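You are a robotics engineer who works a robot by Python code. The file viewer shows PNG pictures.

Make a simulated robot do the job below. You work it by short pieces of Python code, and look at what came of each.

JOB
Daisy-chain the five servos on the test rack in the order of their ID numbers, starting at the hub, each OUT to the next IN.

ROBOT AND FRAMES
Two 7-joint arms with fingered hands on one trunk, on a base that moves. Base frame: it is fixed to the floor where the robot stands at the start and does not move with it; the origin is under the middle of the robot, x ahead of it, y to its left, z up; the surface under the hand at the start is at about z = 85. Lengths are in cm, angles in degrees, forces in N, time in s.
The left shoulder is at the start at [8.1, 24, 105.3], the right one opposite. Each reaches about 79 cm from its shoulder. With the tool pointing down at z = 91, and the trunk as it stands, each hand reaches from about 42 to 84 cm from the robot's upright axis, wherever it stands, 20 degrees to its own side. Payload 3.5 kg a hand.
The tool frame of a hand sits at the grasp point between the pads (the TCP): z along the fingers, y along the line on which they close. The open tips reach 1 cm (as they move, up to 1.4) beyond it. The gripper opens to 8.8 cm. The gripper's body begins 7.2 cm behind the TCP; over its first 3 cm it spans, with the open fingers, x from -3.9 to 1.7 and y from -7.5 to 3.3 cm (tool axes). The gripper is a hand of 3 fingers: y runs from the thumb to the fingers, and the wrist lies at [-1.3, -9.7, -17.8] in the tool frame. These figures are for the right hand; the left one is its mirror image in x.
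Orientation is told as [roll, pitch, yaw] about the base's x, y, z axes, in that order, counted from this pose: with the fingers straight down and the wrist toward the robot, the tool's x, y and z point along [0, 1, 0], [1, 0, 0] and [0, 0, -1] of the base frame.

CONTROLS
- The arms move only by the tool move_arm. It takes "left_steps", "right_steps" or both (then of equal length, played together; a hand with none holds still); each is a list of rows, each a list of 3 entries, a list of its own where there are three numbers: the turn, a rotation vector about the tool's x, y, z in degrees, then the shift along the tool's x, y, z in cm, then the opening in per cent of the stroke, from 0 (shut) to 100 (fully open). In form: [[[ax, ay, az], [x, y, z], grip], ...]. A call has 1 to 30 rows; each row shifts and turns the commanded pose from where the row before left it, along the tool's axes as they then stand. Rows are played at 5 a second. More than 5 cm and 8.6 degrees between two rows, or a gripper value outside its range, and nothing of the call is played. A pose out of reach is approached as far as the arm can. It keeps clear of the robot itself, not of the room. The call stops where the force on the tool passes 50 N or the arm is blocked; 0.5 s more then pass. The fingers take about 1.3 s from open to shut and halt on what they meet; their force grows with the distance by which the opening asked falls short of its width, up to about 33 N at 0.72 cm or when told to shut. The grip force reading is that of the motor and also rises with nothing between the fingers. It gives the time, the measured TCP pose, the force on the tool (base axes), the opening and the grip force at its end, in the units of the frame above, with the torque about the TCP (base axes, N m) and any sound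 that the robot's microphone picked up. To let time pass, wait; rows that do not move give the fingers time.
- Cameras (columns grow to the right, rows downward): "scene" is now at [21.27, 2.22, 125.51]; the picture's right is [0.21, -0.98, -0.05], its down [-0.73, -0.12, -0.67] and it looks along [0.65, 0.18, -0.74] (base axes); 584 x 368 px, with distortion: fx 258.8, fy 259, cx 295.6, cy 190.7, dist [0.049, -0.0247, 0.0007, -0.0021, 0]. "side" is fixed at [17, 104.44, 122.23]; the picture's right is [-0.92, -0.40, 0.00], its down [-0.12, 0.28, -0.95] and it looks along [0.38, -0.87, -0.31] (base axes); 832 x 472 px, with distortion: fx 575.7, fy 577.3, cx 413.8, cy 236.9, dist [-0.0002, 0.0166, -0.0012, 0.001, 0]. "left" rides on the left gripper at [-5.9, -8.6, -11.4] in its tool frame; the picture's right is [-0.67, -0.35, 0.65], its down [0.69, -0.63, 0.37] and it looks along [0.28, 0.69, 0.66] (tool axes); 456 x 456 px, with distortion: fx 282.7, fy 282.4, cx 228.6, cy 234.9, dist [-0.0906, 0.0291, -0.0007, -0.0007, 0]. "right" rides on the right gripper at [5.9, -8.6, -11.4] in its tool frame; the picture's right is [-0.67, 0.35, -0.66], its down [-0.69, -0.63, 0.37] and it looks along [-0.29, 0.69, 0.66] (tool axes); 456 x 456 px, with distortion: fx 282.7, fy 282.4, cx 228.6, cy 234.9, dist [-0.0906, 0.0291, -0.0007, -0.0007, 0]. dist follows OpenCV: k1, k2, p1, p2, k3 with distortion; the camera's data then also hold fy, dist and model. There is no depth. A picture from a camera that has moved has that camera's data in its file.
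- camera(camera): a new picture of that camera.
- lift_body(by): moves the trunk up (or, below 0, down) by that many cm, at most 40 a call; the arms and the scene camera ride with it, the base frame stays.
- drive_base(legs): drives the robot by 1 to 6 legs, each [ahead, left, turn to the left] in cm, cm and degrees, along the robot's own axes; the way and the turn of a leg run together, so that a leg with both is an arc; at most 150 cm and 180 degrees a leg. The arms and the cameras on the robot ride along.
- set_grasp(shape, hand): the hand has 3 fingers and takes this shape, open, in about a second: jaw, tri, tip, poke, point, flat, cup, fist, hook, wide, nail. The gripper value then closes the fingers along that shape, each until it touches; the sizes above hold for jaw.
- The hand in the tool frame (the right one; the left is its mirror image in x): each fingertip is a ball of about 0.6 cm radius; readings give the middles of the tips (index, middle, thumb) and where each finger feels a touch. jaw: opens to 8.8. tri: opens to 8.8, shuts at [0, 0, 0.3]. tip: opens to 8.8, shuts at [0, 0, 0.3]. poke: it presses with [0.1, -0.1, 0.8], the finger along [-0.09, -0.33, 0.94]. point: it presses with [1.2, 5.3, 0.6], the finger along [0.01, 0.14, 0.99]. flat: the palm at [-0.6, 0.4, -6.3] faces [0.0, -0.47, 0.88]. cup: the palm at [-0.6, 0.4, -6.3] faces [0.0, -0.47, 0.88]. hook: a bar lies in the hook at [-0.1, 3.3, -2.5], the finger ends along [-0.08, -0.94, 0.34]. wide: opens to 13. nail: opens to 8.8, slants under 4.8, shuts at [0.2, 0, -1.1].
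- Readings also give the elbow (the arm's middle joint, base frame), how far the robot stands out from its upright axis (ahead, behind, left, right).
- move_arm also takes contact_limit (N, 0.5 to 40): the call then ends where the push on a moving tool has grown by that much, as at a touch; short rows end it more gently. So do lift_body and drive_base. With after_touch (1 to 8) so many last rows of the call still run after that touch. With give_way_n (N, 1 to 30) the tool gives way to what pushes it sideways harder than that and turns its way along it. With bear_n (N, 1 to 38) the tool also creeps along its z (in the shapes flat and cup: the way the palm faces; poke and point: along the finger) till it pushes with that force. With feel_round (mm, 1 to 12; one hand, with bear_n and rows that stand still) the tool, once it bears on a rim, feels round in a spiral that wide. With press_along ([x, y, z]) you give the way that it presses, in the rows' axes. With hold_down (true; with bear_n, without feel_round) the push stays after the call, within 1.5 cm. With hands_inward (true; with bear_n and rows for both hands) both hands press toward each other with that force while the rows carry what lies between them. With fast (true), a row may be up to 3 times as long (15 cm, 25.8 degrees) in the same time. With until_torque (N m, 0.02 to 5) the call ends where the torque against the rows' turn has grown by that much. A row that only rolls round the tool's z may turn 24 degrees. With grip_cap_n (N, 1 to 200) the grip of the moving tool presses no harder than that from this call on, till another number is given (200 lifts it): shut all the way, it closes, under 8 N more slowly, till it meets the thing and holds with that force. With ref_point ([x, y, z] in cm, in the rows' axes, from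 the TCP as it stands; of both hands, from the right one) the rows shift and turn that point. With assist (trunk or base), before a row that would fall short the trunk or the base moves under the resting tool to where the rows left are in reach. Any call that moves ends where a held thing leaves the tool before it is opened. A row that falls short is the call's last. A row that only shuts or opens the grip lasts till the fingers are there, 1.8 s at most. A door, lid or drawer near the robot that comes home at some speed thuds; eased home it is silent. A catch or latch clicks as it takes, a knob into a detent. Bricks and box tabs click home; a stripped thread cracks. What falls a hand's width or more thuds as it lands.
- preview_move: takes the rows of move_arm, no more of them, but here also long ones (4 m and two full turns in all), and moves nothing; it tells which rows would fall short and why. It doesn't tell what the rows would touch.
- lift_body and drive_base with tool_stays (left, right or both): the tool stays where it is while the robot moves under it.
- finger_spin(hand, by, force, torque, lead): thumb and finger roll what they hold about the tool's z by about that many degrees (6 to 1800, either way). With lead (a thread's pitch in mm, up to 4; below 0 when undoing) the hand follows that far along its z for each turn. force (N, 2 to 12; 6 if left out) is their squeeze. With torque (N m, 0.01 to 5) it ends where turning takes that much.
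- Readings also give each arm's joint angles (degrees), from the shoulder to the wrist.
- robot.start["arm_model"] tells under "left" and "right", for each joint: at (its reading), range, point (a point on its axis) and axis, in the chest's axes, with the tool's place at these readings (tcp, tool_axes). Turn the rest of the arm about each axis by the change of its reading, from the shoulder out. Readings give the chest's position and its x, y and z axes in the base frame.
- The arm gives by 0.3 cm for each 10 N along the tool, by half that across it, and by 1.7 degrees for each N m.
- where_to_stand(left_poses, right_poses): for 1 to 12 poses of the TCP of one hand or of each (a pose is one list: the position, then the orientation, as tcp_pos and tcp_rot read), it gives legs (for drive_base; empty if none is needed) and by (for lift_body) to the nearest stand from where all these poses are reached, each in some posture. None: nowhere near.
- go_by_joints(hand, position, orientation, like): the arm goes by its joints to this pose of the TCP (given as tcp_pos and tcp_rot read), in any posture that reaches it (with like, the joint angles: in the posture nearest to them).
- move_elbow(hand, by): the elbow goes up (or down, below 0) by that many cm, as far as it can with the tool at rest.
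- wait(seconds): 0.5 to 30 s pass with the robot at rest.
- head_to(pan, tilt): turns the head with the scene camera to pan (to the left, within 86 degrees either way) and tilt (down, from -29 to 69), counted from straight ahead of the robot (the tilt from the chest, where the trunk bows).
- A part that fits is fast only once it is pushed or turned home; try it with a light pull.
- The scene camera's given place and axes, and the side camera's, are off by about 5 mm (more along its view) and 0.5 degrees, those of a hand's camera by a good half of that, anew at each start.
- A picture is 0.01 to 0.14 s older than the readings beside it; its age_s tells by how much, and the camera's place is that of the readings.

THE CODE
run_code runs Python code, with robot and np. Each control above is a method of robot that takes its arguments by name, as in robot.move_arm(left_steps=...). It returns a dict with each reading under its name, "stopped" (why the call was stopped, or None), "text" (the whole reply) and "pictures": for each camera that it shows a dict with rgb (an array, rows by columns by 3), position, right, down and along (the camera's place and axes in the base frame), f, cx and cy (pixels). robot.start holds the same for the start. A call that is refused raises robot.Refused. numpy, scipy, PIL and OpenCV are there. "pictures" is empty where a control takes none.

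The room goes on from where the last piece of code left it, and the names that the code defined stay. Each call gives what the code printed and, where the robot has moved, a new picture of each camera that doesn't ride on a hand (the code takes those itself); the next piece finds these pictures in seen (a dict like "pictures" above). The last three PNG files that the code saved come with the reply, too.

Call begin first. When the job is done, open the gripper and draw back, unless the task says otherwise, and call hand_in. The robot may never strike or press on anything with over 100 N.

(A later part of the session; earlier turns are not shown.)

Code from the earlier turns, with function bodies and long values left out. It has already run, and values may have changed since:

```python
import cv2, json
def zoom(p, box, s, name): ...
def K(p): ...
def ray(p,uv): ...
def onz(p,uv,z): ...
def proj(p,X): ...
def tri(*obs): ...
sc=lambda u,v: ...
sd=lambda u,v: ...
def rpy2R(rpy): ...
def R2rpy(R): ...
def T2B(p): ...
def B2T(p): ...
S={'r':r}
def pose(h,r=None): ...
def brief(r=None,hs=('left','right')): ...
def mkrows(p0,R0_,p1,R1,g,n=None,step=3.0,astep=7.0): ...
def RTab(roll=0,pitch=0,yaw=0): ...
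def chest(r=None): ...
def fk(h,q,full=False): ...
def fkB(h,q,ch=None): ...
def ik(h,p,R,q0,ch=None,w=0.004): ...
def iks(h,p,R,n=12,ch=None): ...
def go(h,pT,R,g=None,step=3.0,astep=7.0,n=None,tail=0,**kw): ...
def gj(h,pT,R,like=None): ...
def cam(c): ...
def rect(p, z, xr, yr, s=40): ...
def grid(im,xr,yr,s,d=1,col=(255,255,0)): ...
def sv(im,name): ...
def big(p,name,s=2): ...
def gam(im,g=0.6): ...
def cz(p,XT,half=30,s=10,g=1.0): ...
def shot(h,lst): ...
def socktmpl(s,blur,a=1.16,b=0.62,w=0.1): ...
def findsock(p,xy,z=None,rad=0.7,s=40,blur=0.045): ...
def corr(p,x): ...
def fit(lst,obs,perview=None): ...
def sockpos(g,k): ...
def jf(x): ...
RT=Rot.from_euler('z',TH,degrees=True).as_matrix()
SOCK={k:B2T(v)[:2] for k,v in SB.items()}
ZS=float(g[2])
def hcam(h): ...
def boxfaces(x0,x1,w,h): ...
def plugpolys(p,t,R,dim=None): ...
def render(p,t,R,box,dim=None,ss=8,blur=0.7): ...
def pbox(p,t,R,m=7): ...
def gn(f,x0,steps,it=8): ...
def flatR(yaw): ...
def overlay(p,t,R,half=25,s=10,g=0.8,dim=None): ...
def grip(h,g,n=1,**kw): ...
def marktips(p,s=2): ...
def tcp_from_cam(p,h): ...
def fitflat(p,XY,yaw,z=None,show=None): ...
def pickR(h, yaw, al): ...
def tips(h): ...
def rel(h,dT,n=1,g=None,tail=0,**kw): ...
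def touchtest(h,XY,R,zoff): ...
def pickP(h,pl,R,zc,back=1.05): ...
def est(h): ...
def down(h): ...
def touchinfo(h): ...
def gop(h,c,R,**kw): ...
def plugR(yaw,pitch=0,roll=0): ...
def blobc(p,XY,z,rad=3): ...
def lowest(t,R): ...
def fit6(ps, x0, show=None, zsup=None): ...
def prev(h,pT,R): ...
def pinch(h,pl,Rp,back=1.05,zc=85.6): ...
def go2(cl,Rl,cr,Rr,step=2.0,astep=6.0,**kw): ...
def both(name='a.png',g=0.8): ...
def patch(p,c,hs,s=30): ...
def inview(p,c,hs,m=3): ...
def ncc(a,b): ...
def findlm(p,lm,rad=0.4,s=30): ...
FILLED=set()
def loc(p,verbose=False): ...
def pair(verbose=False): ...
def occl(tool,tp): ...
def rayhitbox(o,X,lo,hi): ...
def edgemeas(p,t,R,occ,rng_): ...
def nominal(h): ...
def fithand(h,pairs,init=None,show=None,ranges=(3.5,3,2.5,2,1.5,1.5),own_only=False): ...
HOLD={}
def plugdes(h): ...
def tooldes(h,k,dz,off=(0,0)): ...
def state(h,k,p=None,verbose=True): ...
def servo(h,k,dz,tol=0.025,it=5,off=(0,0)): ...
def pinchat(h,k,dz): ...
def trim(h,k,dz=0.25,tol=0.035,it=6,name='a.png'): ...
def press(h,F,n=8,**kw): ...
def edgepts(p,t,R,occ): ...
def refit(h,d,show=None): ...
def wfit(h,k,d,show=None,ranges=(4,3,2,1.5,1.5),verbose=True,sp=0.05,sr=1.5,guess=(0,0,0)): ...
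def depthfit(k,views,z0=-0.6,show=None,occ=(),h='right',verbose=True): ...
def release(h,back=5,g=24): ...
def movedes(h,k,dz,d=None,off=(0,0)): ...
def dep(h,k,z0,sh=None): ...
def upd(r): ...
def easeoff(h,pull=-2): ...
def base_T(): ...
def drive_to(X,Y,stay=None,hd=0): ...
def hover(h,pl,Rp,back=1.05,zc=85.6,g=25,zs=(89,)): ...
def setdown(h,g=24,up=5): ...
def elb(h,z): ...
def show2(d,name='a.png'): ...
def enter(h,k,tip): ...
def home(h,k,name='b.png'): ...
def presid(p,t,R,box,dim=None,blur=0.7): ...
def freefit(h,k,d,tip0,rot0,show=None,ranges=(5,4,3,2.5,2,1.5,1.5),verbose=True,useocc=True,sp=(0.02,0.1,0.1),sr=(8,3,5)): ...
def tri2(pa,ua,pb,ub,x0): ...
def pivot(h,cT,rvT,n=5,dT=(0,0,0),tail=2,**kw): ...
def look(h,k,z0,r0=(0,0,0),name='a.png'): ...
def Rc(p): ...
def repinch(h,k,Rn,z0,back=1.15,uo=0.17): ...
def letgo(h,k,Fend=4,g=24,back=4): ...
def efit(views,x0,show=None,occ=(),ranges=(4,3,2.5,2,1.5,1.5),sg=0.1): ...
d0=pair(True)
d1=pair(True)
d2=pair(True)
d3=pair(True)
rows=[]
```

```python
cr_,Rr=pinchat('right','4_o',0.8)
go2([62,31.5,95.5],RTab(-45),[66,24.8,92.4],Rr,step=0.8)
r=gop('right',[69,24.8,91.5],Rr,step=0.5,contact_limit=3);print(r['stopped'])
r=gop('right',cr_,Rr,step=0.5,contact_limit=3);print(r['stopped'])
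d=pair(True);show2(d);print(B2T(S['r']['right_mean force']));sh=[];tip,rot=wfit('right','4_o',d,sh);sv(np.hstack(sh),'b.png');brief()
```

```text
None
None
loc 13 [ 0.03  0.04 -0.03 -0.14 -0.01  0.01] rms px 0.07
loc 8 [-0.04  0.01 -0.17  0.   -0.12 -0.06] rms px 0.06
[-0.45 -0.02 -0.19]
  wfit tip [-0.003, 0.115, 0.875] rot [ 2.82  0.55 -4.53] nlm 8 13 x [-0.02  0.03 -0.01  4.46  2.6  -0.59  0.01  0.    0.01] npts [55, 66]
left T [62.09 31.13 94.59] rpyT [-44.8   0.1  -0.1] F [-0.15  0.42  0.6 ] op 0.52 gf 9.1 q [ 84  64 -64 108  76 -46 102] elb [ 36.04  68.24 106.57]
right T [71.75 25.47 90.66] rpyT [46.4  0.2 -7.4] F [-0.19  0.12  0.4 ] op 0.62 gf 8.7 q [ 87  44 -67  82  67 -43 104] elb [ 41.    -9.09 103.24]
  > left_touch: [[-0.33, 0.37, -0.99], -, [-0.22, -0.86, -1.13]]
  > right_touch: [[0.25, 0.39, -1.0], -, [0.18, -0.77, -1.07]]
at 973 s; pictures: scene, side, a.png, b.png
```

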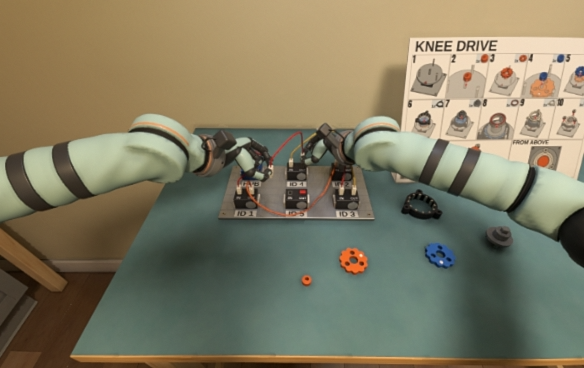

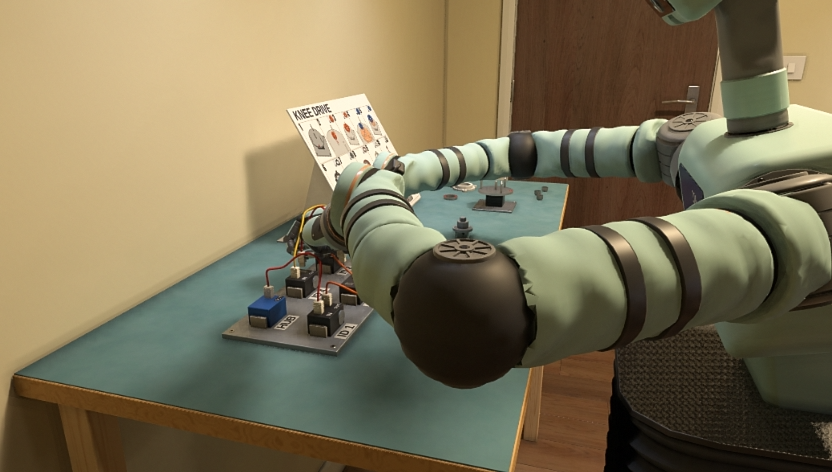

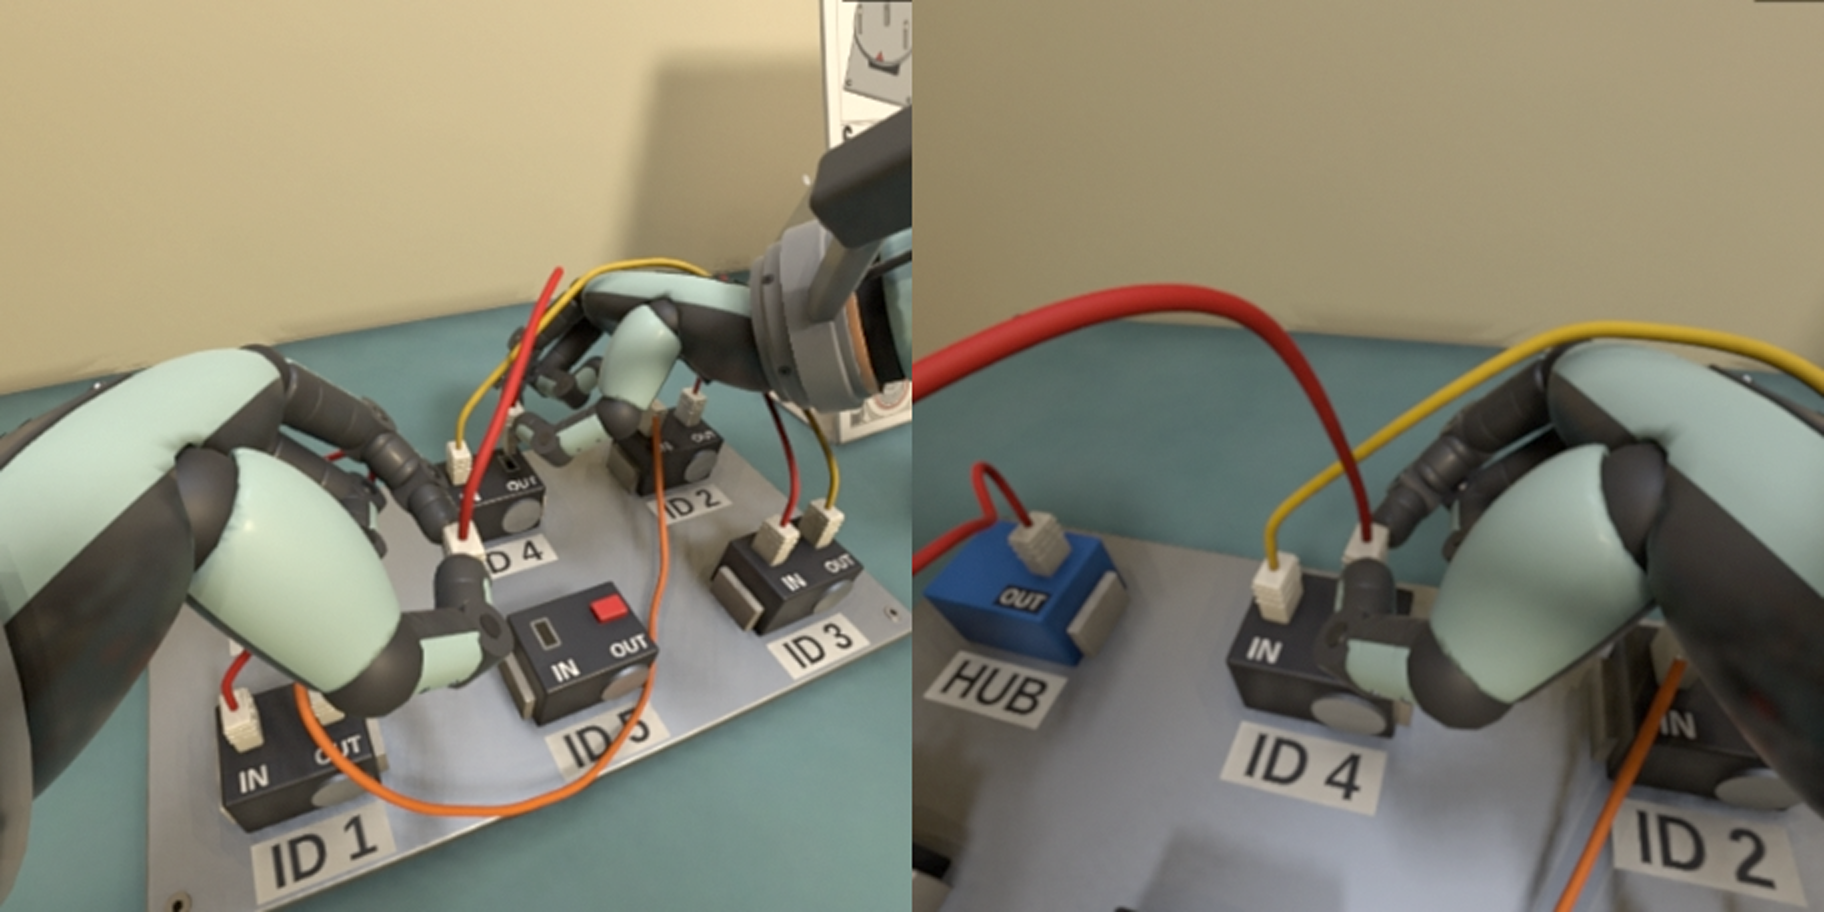

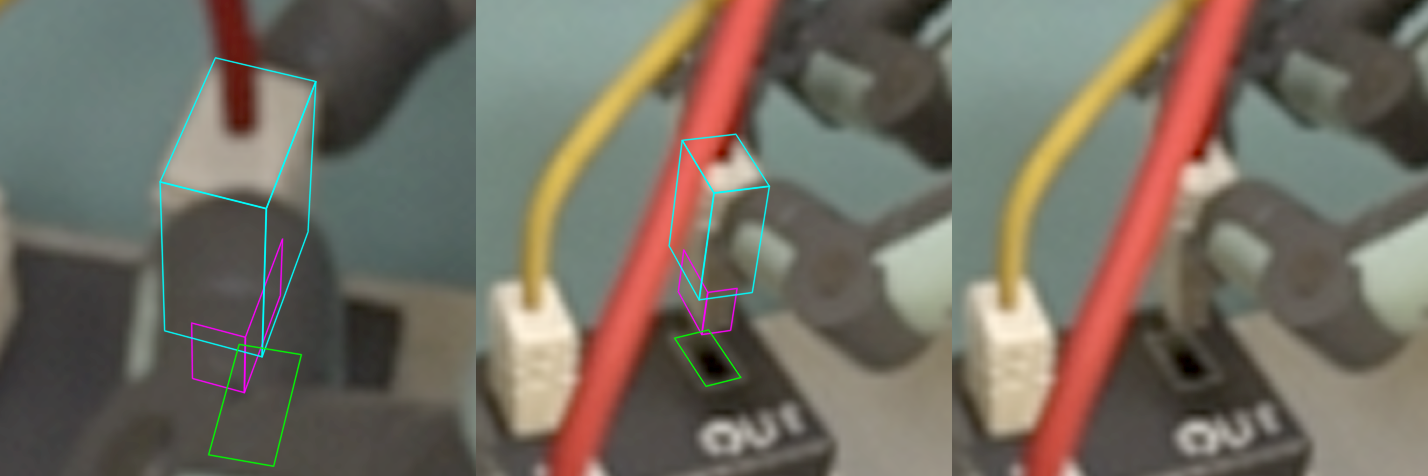

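```python
r=gop('left',[66.5,33,96],RTab(-45),step=0.8,contact_limit=3);print(r['stopped']);d1=pair(True)
r=gop('left',[67.5,32.5,95.5],RTab(-48,0,-8),step=0.8,contact_limit=3);print(r['stopped']);d2=pair(True)
sh=[];HOLD['right']=fithand('right',[d1,d2],init=HOLD['right'],show=sh,ranges=(2.5,2,1.5,1.5));sv(np.hstack(sh),'b.png');show2(d2)
tip,rot=wfit('right','4_o',d2)
```

```text
None
loc 9 [-0.03  0.07 -0.03 -0.01  0.    0.  ] rms px 0.04
loc 8 [-0.05  0.01 -0.16  0.   -0.13 -0.06] rms px 0.05
None
loc 12 [-0.1   0.17  0.12 -0.09 -0.01 -0.09] rms px 0.07
loc 8 [-0.04  0.02 -0.15  0.   -0.14 -0.05] rms px 0.05
right in hand: tip [-0.95 -0.03  0.6 ] rot vs nominal (about n,w,u) [-6.5   0.77  1.03] pinch in plug [-1.37 -0.11  0.31] res 0.14 shifts [0.   0.   0.   0.01 0.   0.01]
  wfit tip [0.087, 0.082, 0.832] rot [ 2.33 -0.82 -1.62] nlm 8 12 x [ 0.    0.    0.01  0.69  0.23 -0.27 -0.01 -0.   -0.01] npts [31, 122]
at 978 s; pictures: scene, side, b.png, a.png
```

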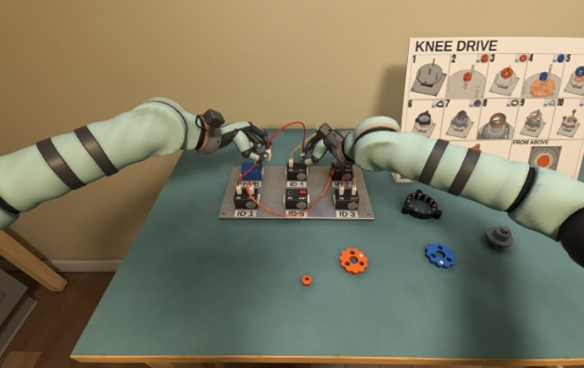

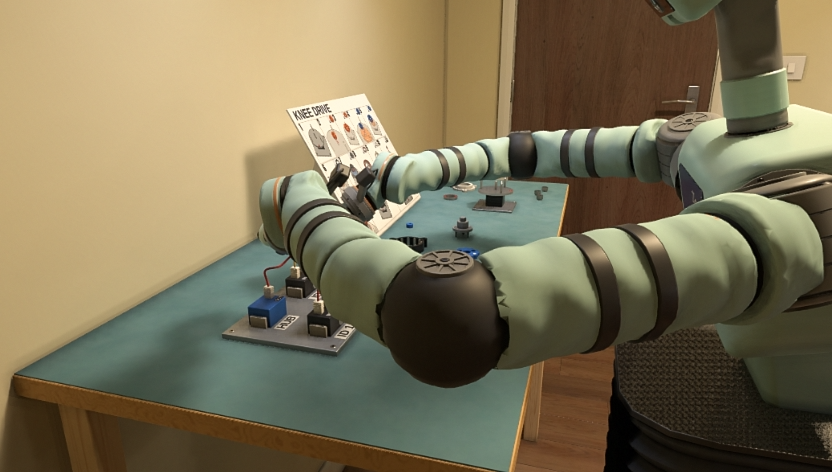

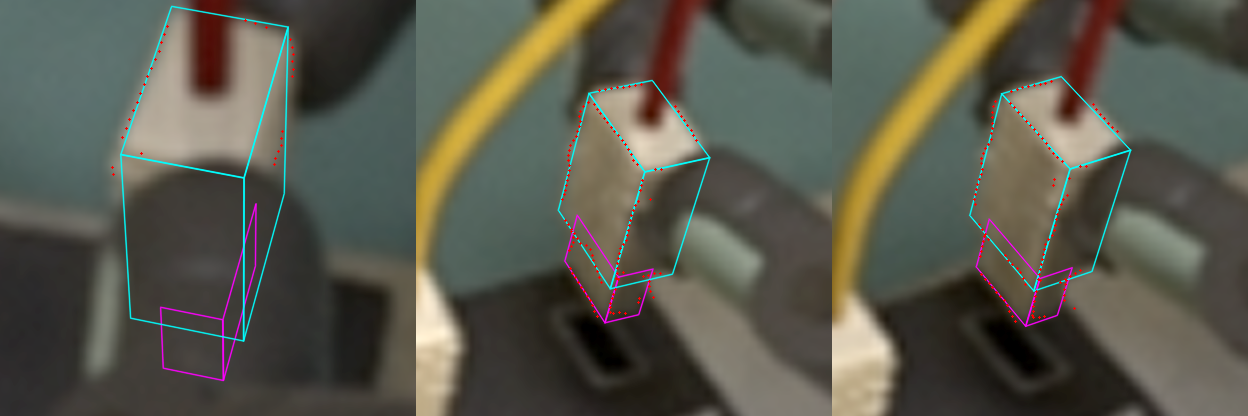

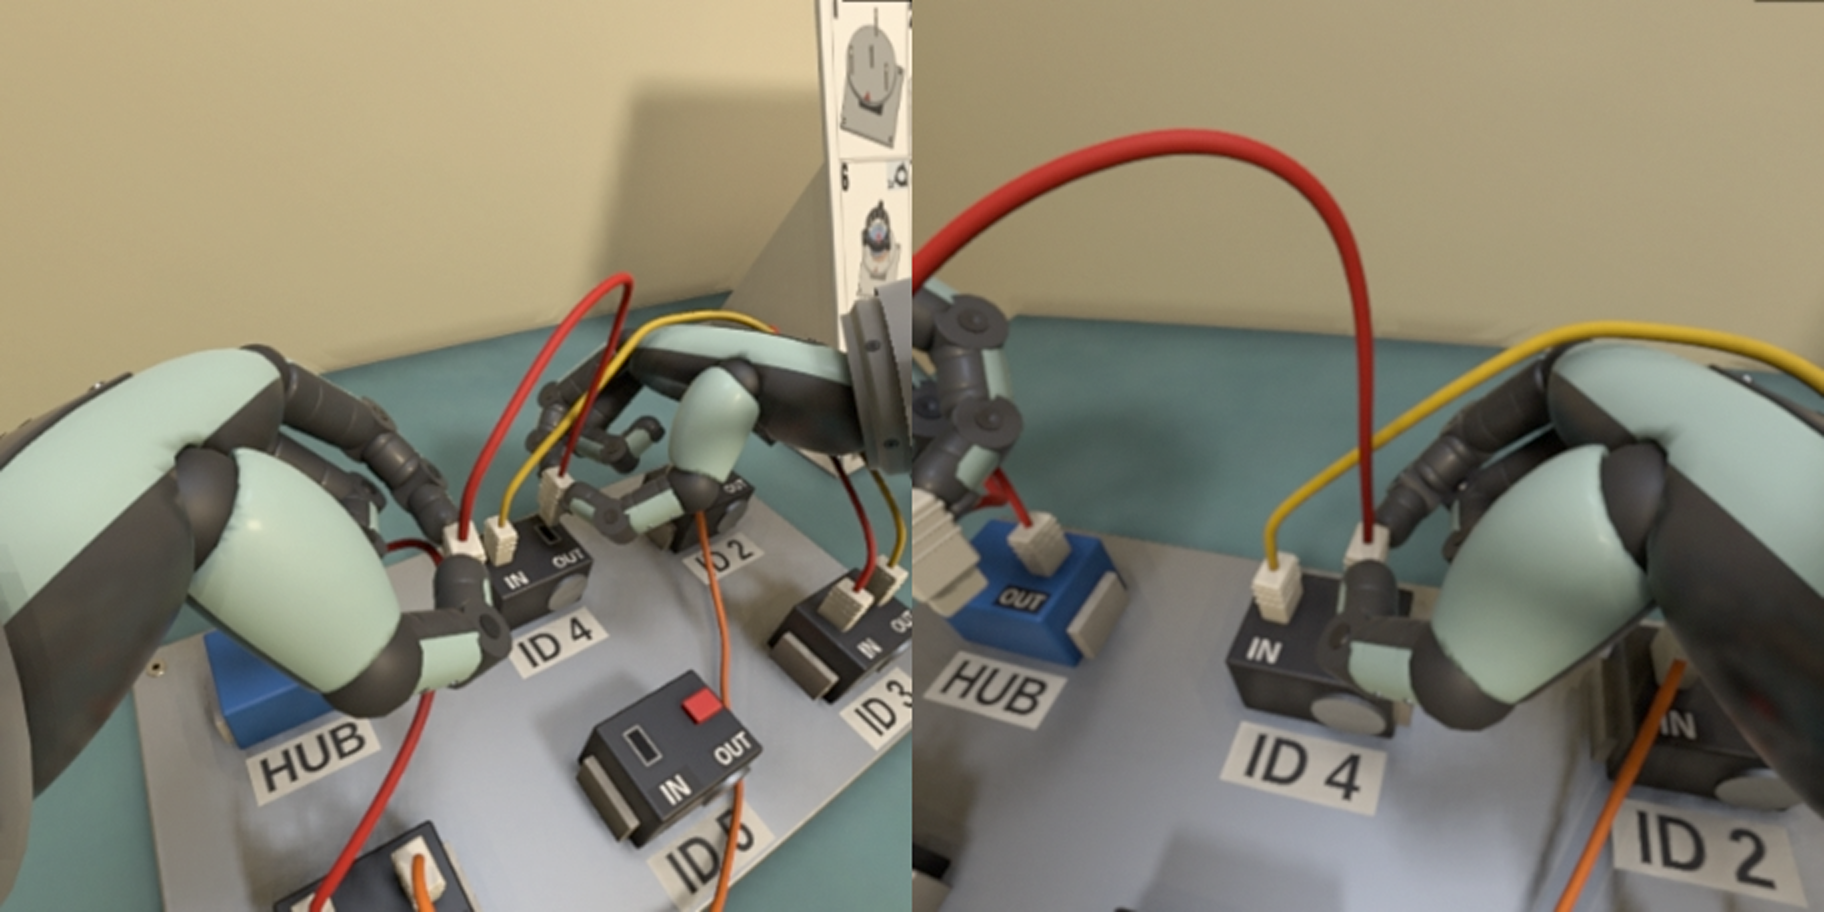

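```python
movedes('right','4_o',0.35,d2)
tip,rot,d=trim('right','4_o',tol=0.045,it=5,name='c.png')
if np.abs(tip[:2]).max()<0.08 and np.abs(rot).max()<3.5:
    t=enter('right','4_o',tip)
```

```text
wfit tip [-0.036, -0.087, 0.343] rot [-0.28  1.15 -0.1 ] nlm 7 11 x [ 0.02  0.01 -0.01  0.18 -0.37 -1.22 -0.01 -0.01 -0.  ] npts [31, 124]
  wfit tip [-0.026, -0.054, 0.274] rot [-0.18  2.12  0.41] nlm 7 11 x [ 0.02  0.   -0.01 -0.33 -0.28 -2.29 -0.01 -0.01 -0.  ] npts [30, 125]
  wfit tip [0.0, 0.026, 0.236] rot [ 0.49  3.39 -0.72] nlm 6 12 x [ 0.02  0.03  0.02  0.8   0.41 -3.52 -0.01 -0.01 -0.  ] npts [31, 123]
touched True [-1.86  0.44  0.  ]
press 5 F [2.93 0.03 6.9 ] gf 19.8 None []
  wfit tip [-0.037, -0.013, -0.204] rot [ 0.32  3.97 -3.48] nlm 7 11 x [-0.04  0.    0.06  3.62  0.19 -4.12  0.   -0.    0.  ] npts [32, 105]
  right 4_o tip off [0.12, -0.028, -0.318] rot [ 0.14 -0.16  0.13] nlm 7 F [ 1.79 -0.23  3.9 ]
at 985 s; pictures: scene, side, c.png, a.png
```

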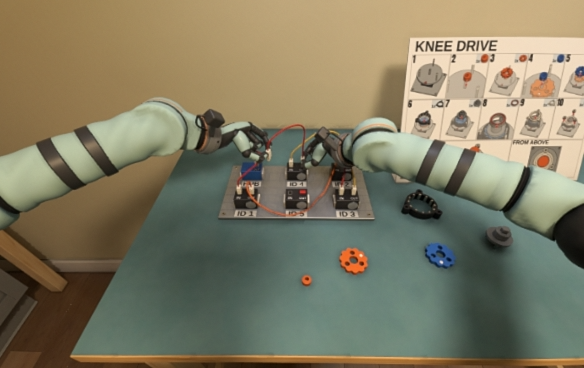

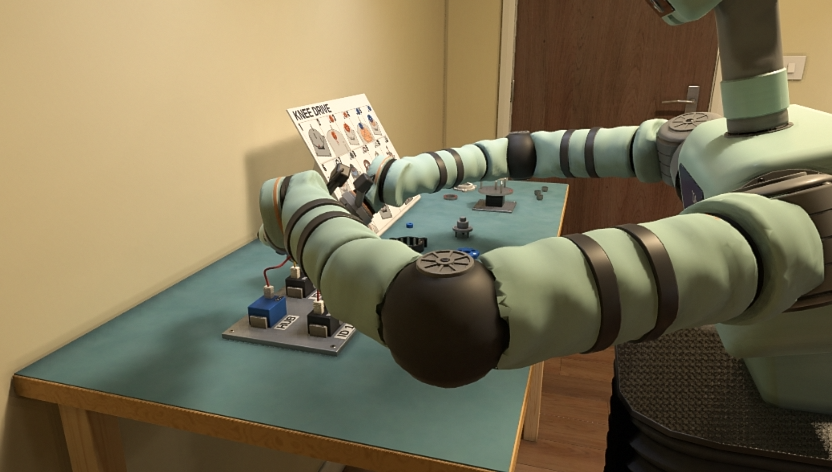

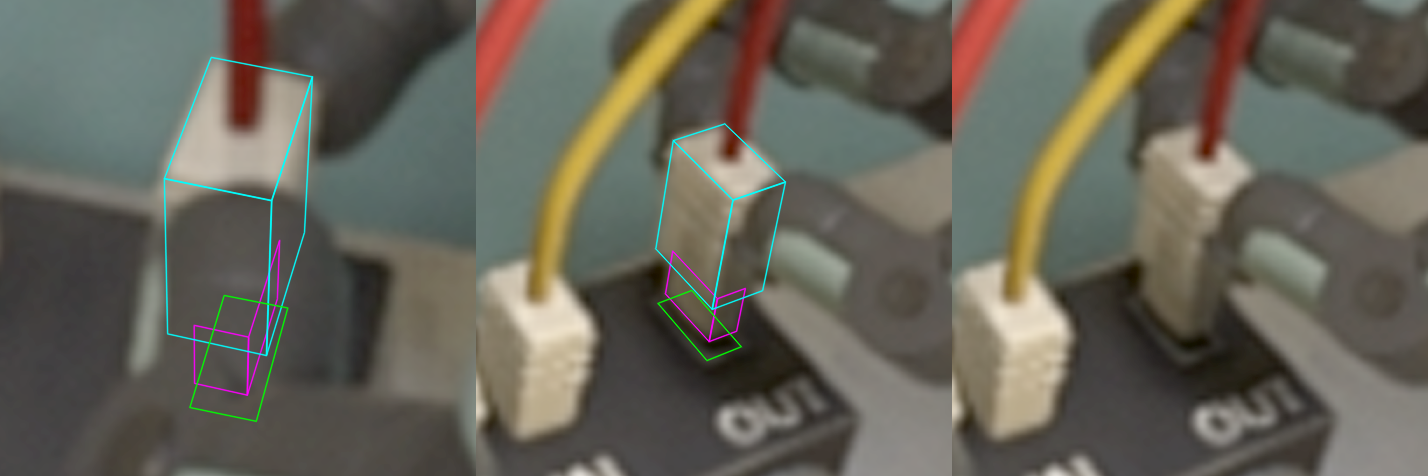

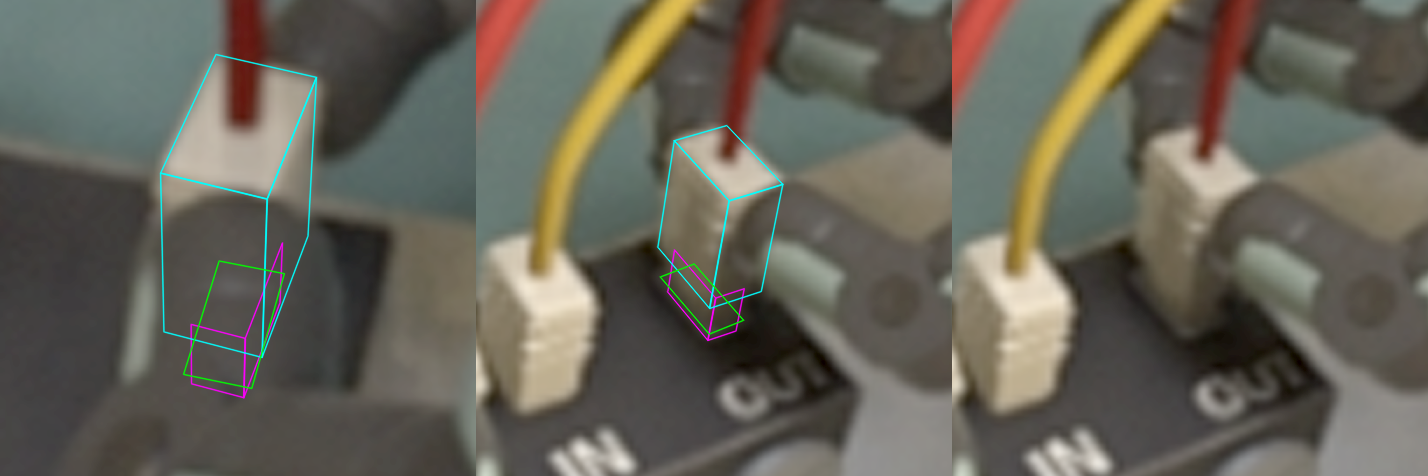

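```python
h='right';k='4_o';M=[SOCK[k][0],SOCK[k][1],ZS+0.6]
pivot(h,M,[-0.8,-3,3.5],dT=[0.02,0.02,0],n=4)
press(h,7,n=5);a,d=look(h,k,-0.3)
```

```text
pivot F [-0.27 -0.27  2.92] None
press 7 F [-0.3   0.84  7.3 ] gf 20.1 None []
  freefit tip [-0.006, -0.003, -0.226] rot [ 0.71  2.6  -2.22] res 0.19 n [48, 111] sh [ 0.   -0.02  0.04] pinch in plug [-1.2  -0.18  0.31]
at 988 s; pictures: scene, side, a.png
```

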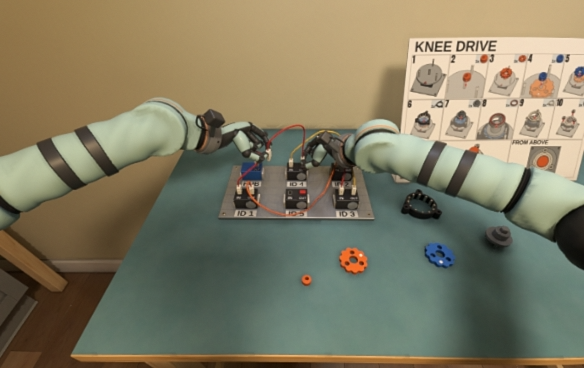

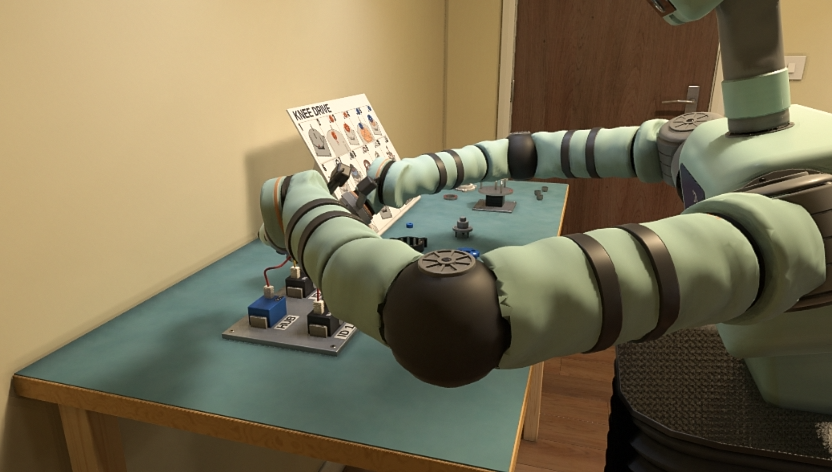

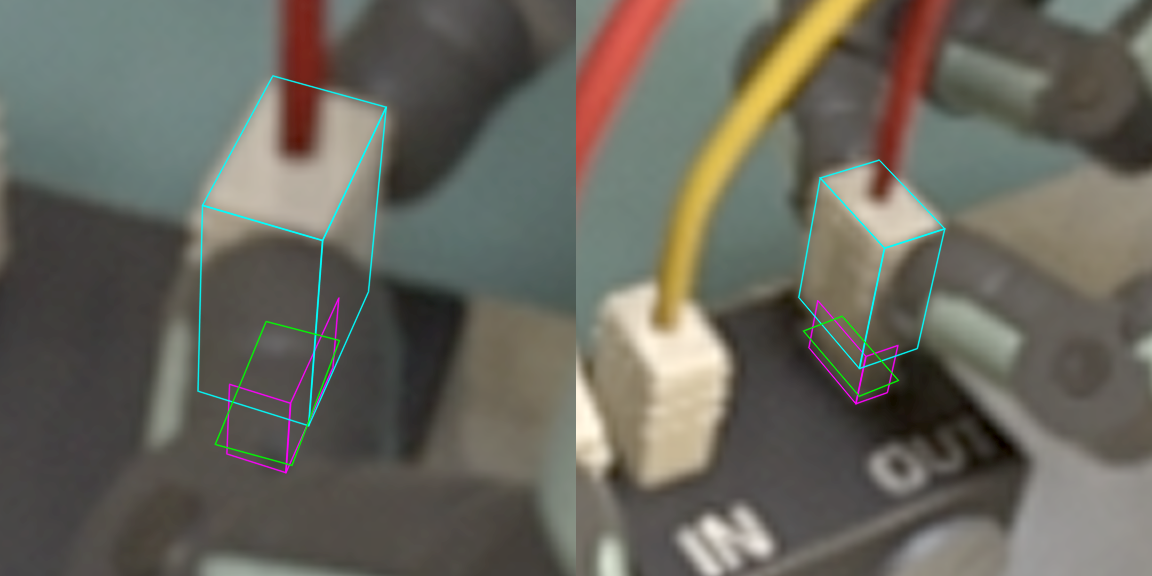

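```python
M=[SOCK[k][0],SOCK[k][1],ZS]
pivot(h,M,[-1,-1.8,2],dT=[0.0,0.03,0],n=3)
press(h,11,n=6);a,d=look(h,k,-0.35)
if abs(a[1][0])<3 and a[0][2]<-0.3:
    rel(h,[0,0.04,0]);press(h,16,n=10);a,d=look(h,k,-0.7);touchinfo(h)
```

```text
pivot F [1.8  0.01 7.73] None
   [990.6 s] heard: snap
press 11 F [-0.69 -1.42  6.6 ] gf 19.8 None ['heard: snap']
  freefit tip [-0.011, 0.002, -0.57] rot [-1.21 -2.61  3.07] res 0.18 n [37, 103] sh [ 0.   -0.06  0.01] pinch in plug [-1.14 -0.12  0.3 ]
press 16 F [-1.58 -1.31 16.1 ] gf 20.1 None []
  freefit tip [-0.005, -0.005, -0.725] rot [-0.3 -1.6  2.4] res 0.21 n [47, 82] sh [-0.   -0.06 -0.  ] pinch in plug [-1.05 -0.09  0.23]
['right_touch: [[0.03, 0.37, -0.74], -, [0.0, -0.84, -0.79]]'] [[0.37, 0.76, -0.96], [-0.8, -0.21, -4.98], [0.19, -1.18, -1.17]] 0.63 19.9 [-0.46 -1.25 14.2 ]
at 994 s; pictures: scene, side, a.png
```

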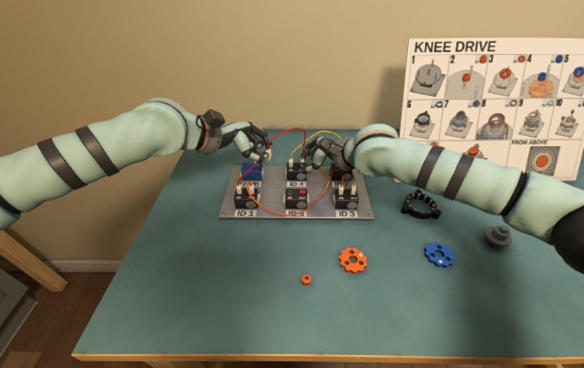

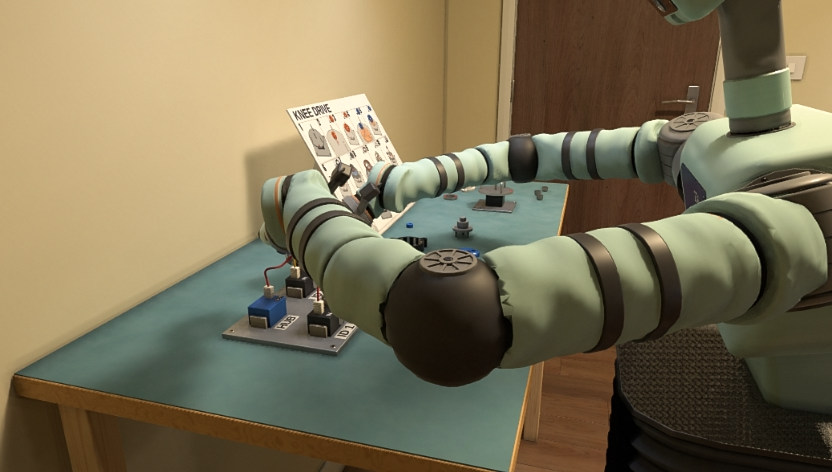

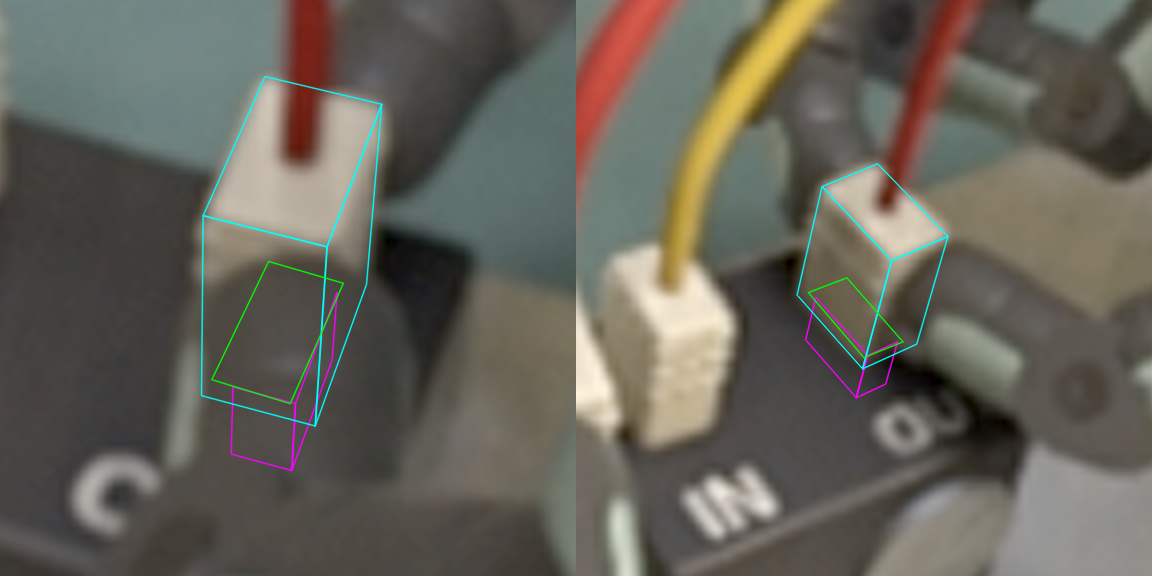

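```python
pivot(h,M,[0,1,-1.5],n=2)
press(h,18,n=6);a,d=look(h,k,-0.75);touchinfo(h)
letgo(h,k,back=1.6,g=22);FILLED.add(k)
r=rel(h,[0,-1.1,0.3],n=3,contact_limit=3);print(r['stopped'])
d=pair(True);sh=[];a=freefit(h,k,d,[0,0,-0.7],[0,0,0],sh,ranges=(3,2.5,2,1.5,1.5),sp=(0.01,0.01,0.2),sr=(2,2,4));sv(np.hstack(sh),'b.png');show2(d);brief()
```

```text
pivot F [ 1.61 -1.12 15.74] None
press 18 F [-0.15 -2.   16.4 ] gf 19.6 None []
  freefit tip [0.007, 0.002, -0.759] rot [ 1.26 -0.17 -1.2 ] res 0.21 n [48, 82] sh [-0.01 -0.02 -0.01] pinch in plug [-0.96 -0.1   0.28]
['right_touch: [[0.07, 0.37, -0.69], -, [0.0, -0.82, -0.73]]'] [[0.37, 0.76, -0.96], [-0.8, -0.21, -4.98], [0.27, -1.1, -1.27]] 0.72 20.3 [ 0.25 -1.95 15.9 ]
   unload [ 0.31 -0.83 10.89]
   unload [ 1.23 -1.13  6.83]
   unload [ 0.36 -1.39  4.62]
[] [[0.2, 1.59, -1.13], [-0.71, -0.27, -4.06], [0.22, -1.62, -1.15]] 2.06 0.0 [-0.37 -0.56  0.8 ]
None
loc 12 [ 0.   -0.01  0.02 -0.1   0.05 -0.02] rms px 0.06
loc 6 [-0.03  0.06  0.02 -0.06 -0.04 -0.09] rms px 0.05
  freefit tip [0.003, 0.001, -0.758] rot [0.22 0.12 1.81] res 0.26 n [102, 102] sh [-0.01 -0.04 -0.  ] pinch in plug [-2.17 -0.12  2.41]
left T [67.29 32.02 94.73] rpyT [-48.   -0.3  -7.9] F [-0.35 -0.36 -0.1 ] op 0.53 gf 8.9 q [ 83  58 -60  88 103 -41  63] elb [ 37.65  66.55 104.66]
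right T [71.65 23.42 89.86] rpyT [42.6 -3.  -2. ] F [-0.75 -0.31  0.3 ] op 2.01 gf 0.1 q [ 86  47 -68  82  72 -39  90] elb [ 40.85 -10.63 103.4 ]
  > left_touch: [[-0.37, 0.41, -1.0], -, [-0.24, -0.87, -1.06]]
at 1004 s; pictures: scene, side, b.png, a.png
```

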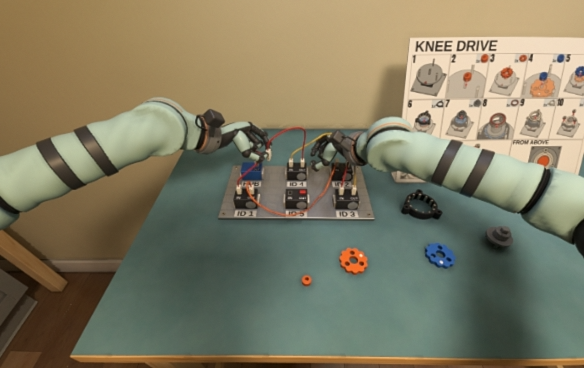

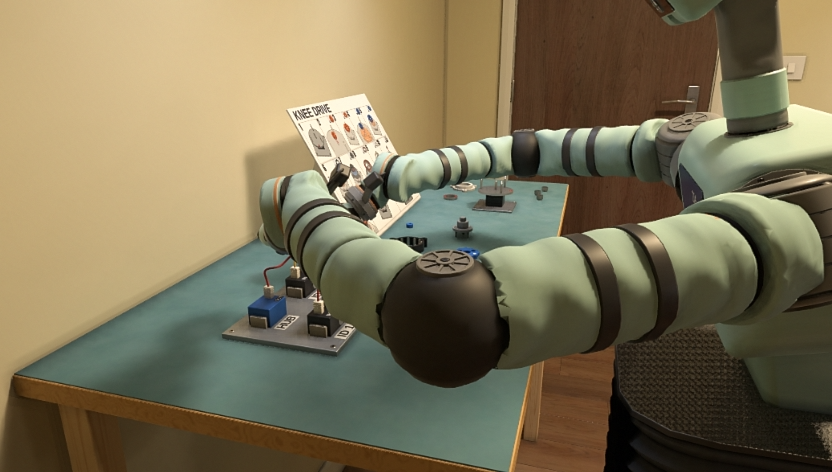

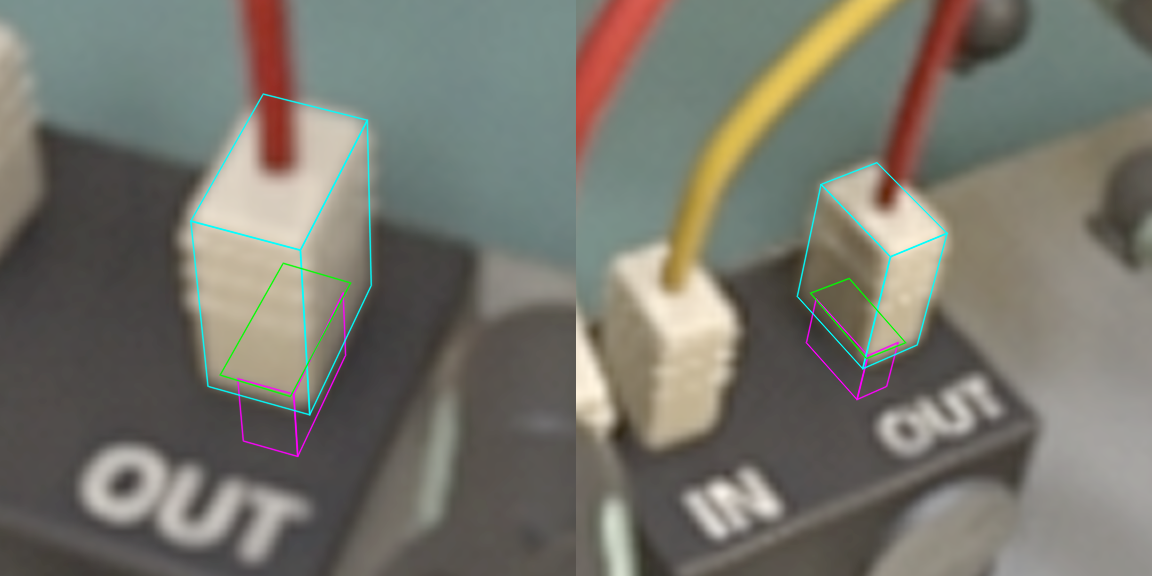

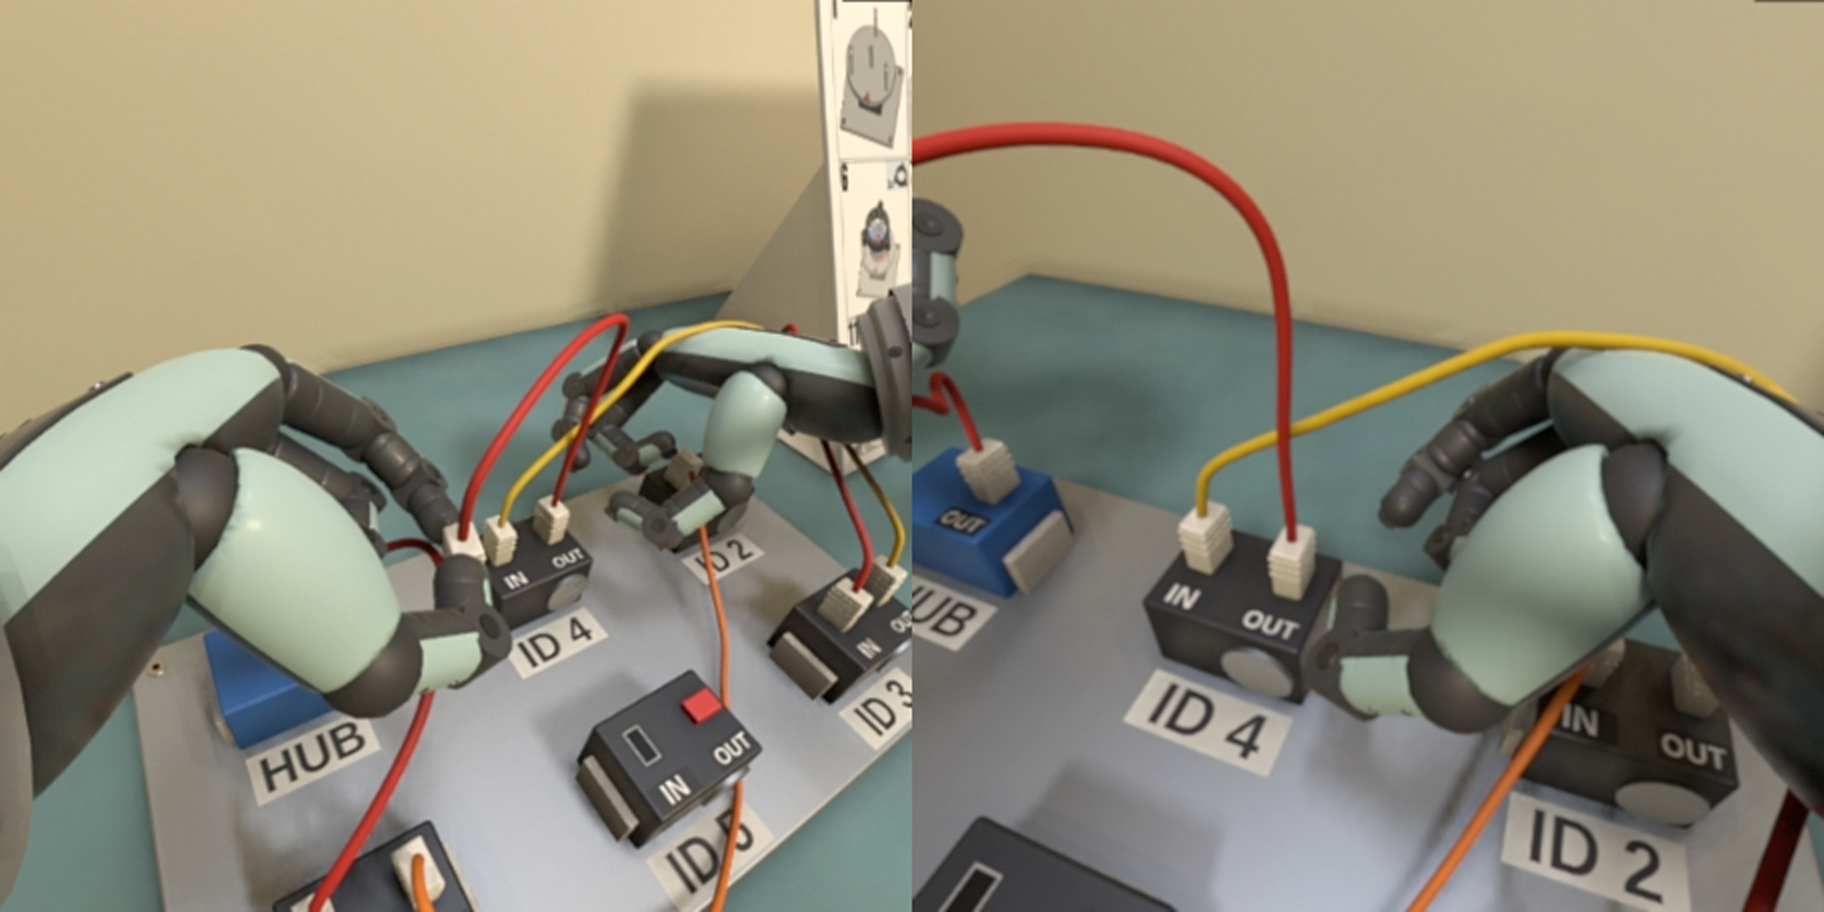

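```python
for cc in ([68.5,23.0,91.2],[64,23.8,92.8],[56,22.5,95]):
    r=gop('right',cc,RTab(44),step=0.6,contact_limit=3);print(r['stopped'],B2T(r['right_force']))
    if r['stopped']: break
if not r['stopped']:
    r=gop('left',[62.5,30,96],RTab(-46,0,3),step=0.7,contact_limit=3);print(r['stopped'])
    gop('right',[58,21.5,94],RTab(45),step=1);d1=pair(True)
    cl_,Rl=pinchat('left','5_i',2.6);r=gop('left',cl_,Rl,step=0.6,contact_limit=3);print(r['stopped']);d2=pair(True)
    sh=[];HOLD['left']=fithand('left',[d1,d2],init=HOLD['left'],show=sh,ranges=(2.5,2,1.5,1.5));sv(np.hstack(sh),'b.png');show2(d2)
brief()
```

```text
None [-0.91  0.02  0.4 ]
None [ 0.25 -0.43  0.4 ]
None [ 0.36 -0.35 -0.5 ]
None
loc 10 [-0.01  0.14 -0.05 -0.03  0.04  0.05] rms px 0.04
loc 6 [ 0.06 -0.02  0.07 -0.02  0.01 -0.  ] rms px 0.05
None
loc 8 [ 0.09 -0.   -0.04  0.01 -0.02 -0.01] rms px 0.05
loc 5 [ 0.06 -0.02  0.06 -0.02  0.01  0.01] rms px 0.05
left in hand: tip [1.11 0.08 0.54] rot vs nominal (about n,w,u) [ 8.98 -4.18 -2.97] pinch in plug [-1.48  0.19  0.22] res 0.26 shifts [-0.   -0.01 -0.    0.04 -0.01  0.01]
left T [62.57 27.29 92.4 ] rpyT [-47.7   1.6   6.7] F [-0.06  0.31  0.  ] op 0.53 gf 9.5 q [ 83  56 -64 108  62 -52 122] elb [ 38.15  65.63 103.55]
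right T [58.25 22.15 93.07] rpyT [45.1  0.2  0.1] F [-0.26  0.34  0.6 ] op 2.01 gf 0.1 q [ 82  63 -63 118  65 -51 116] elb [ 36.31 -17.51 104.89]
  > left_touch: [[-0.47, 0.41, -1.02], -, [-0.27, -0.83, -1.01]]
at 1019 s; pictures: scene, side, b.png, a.png
```

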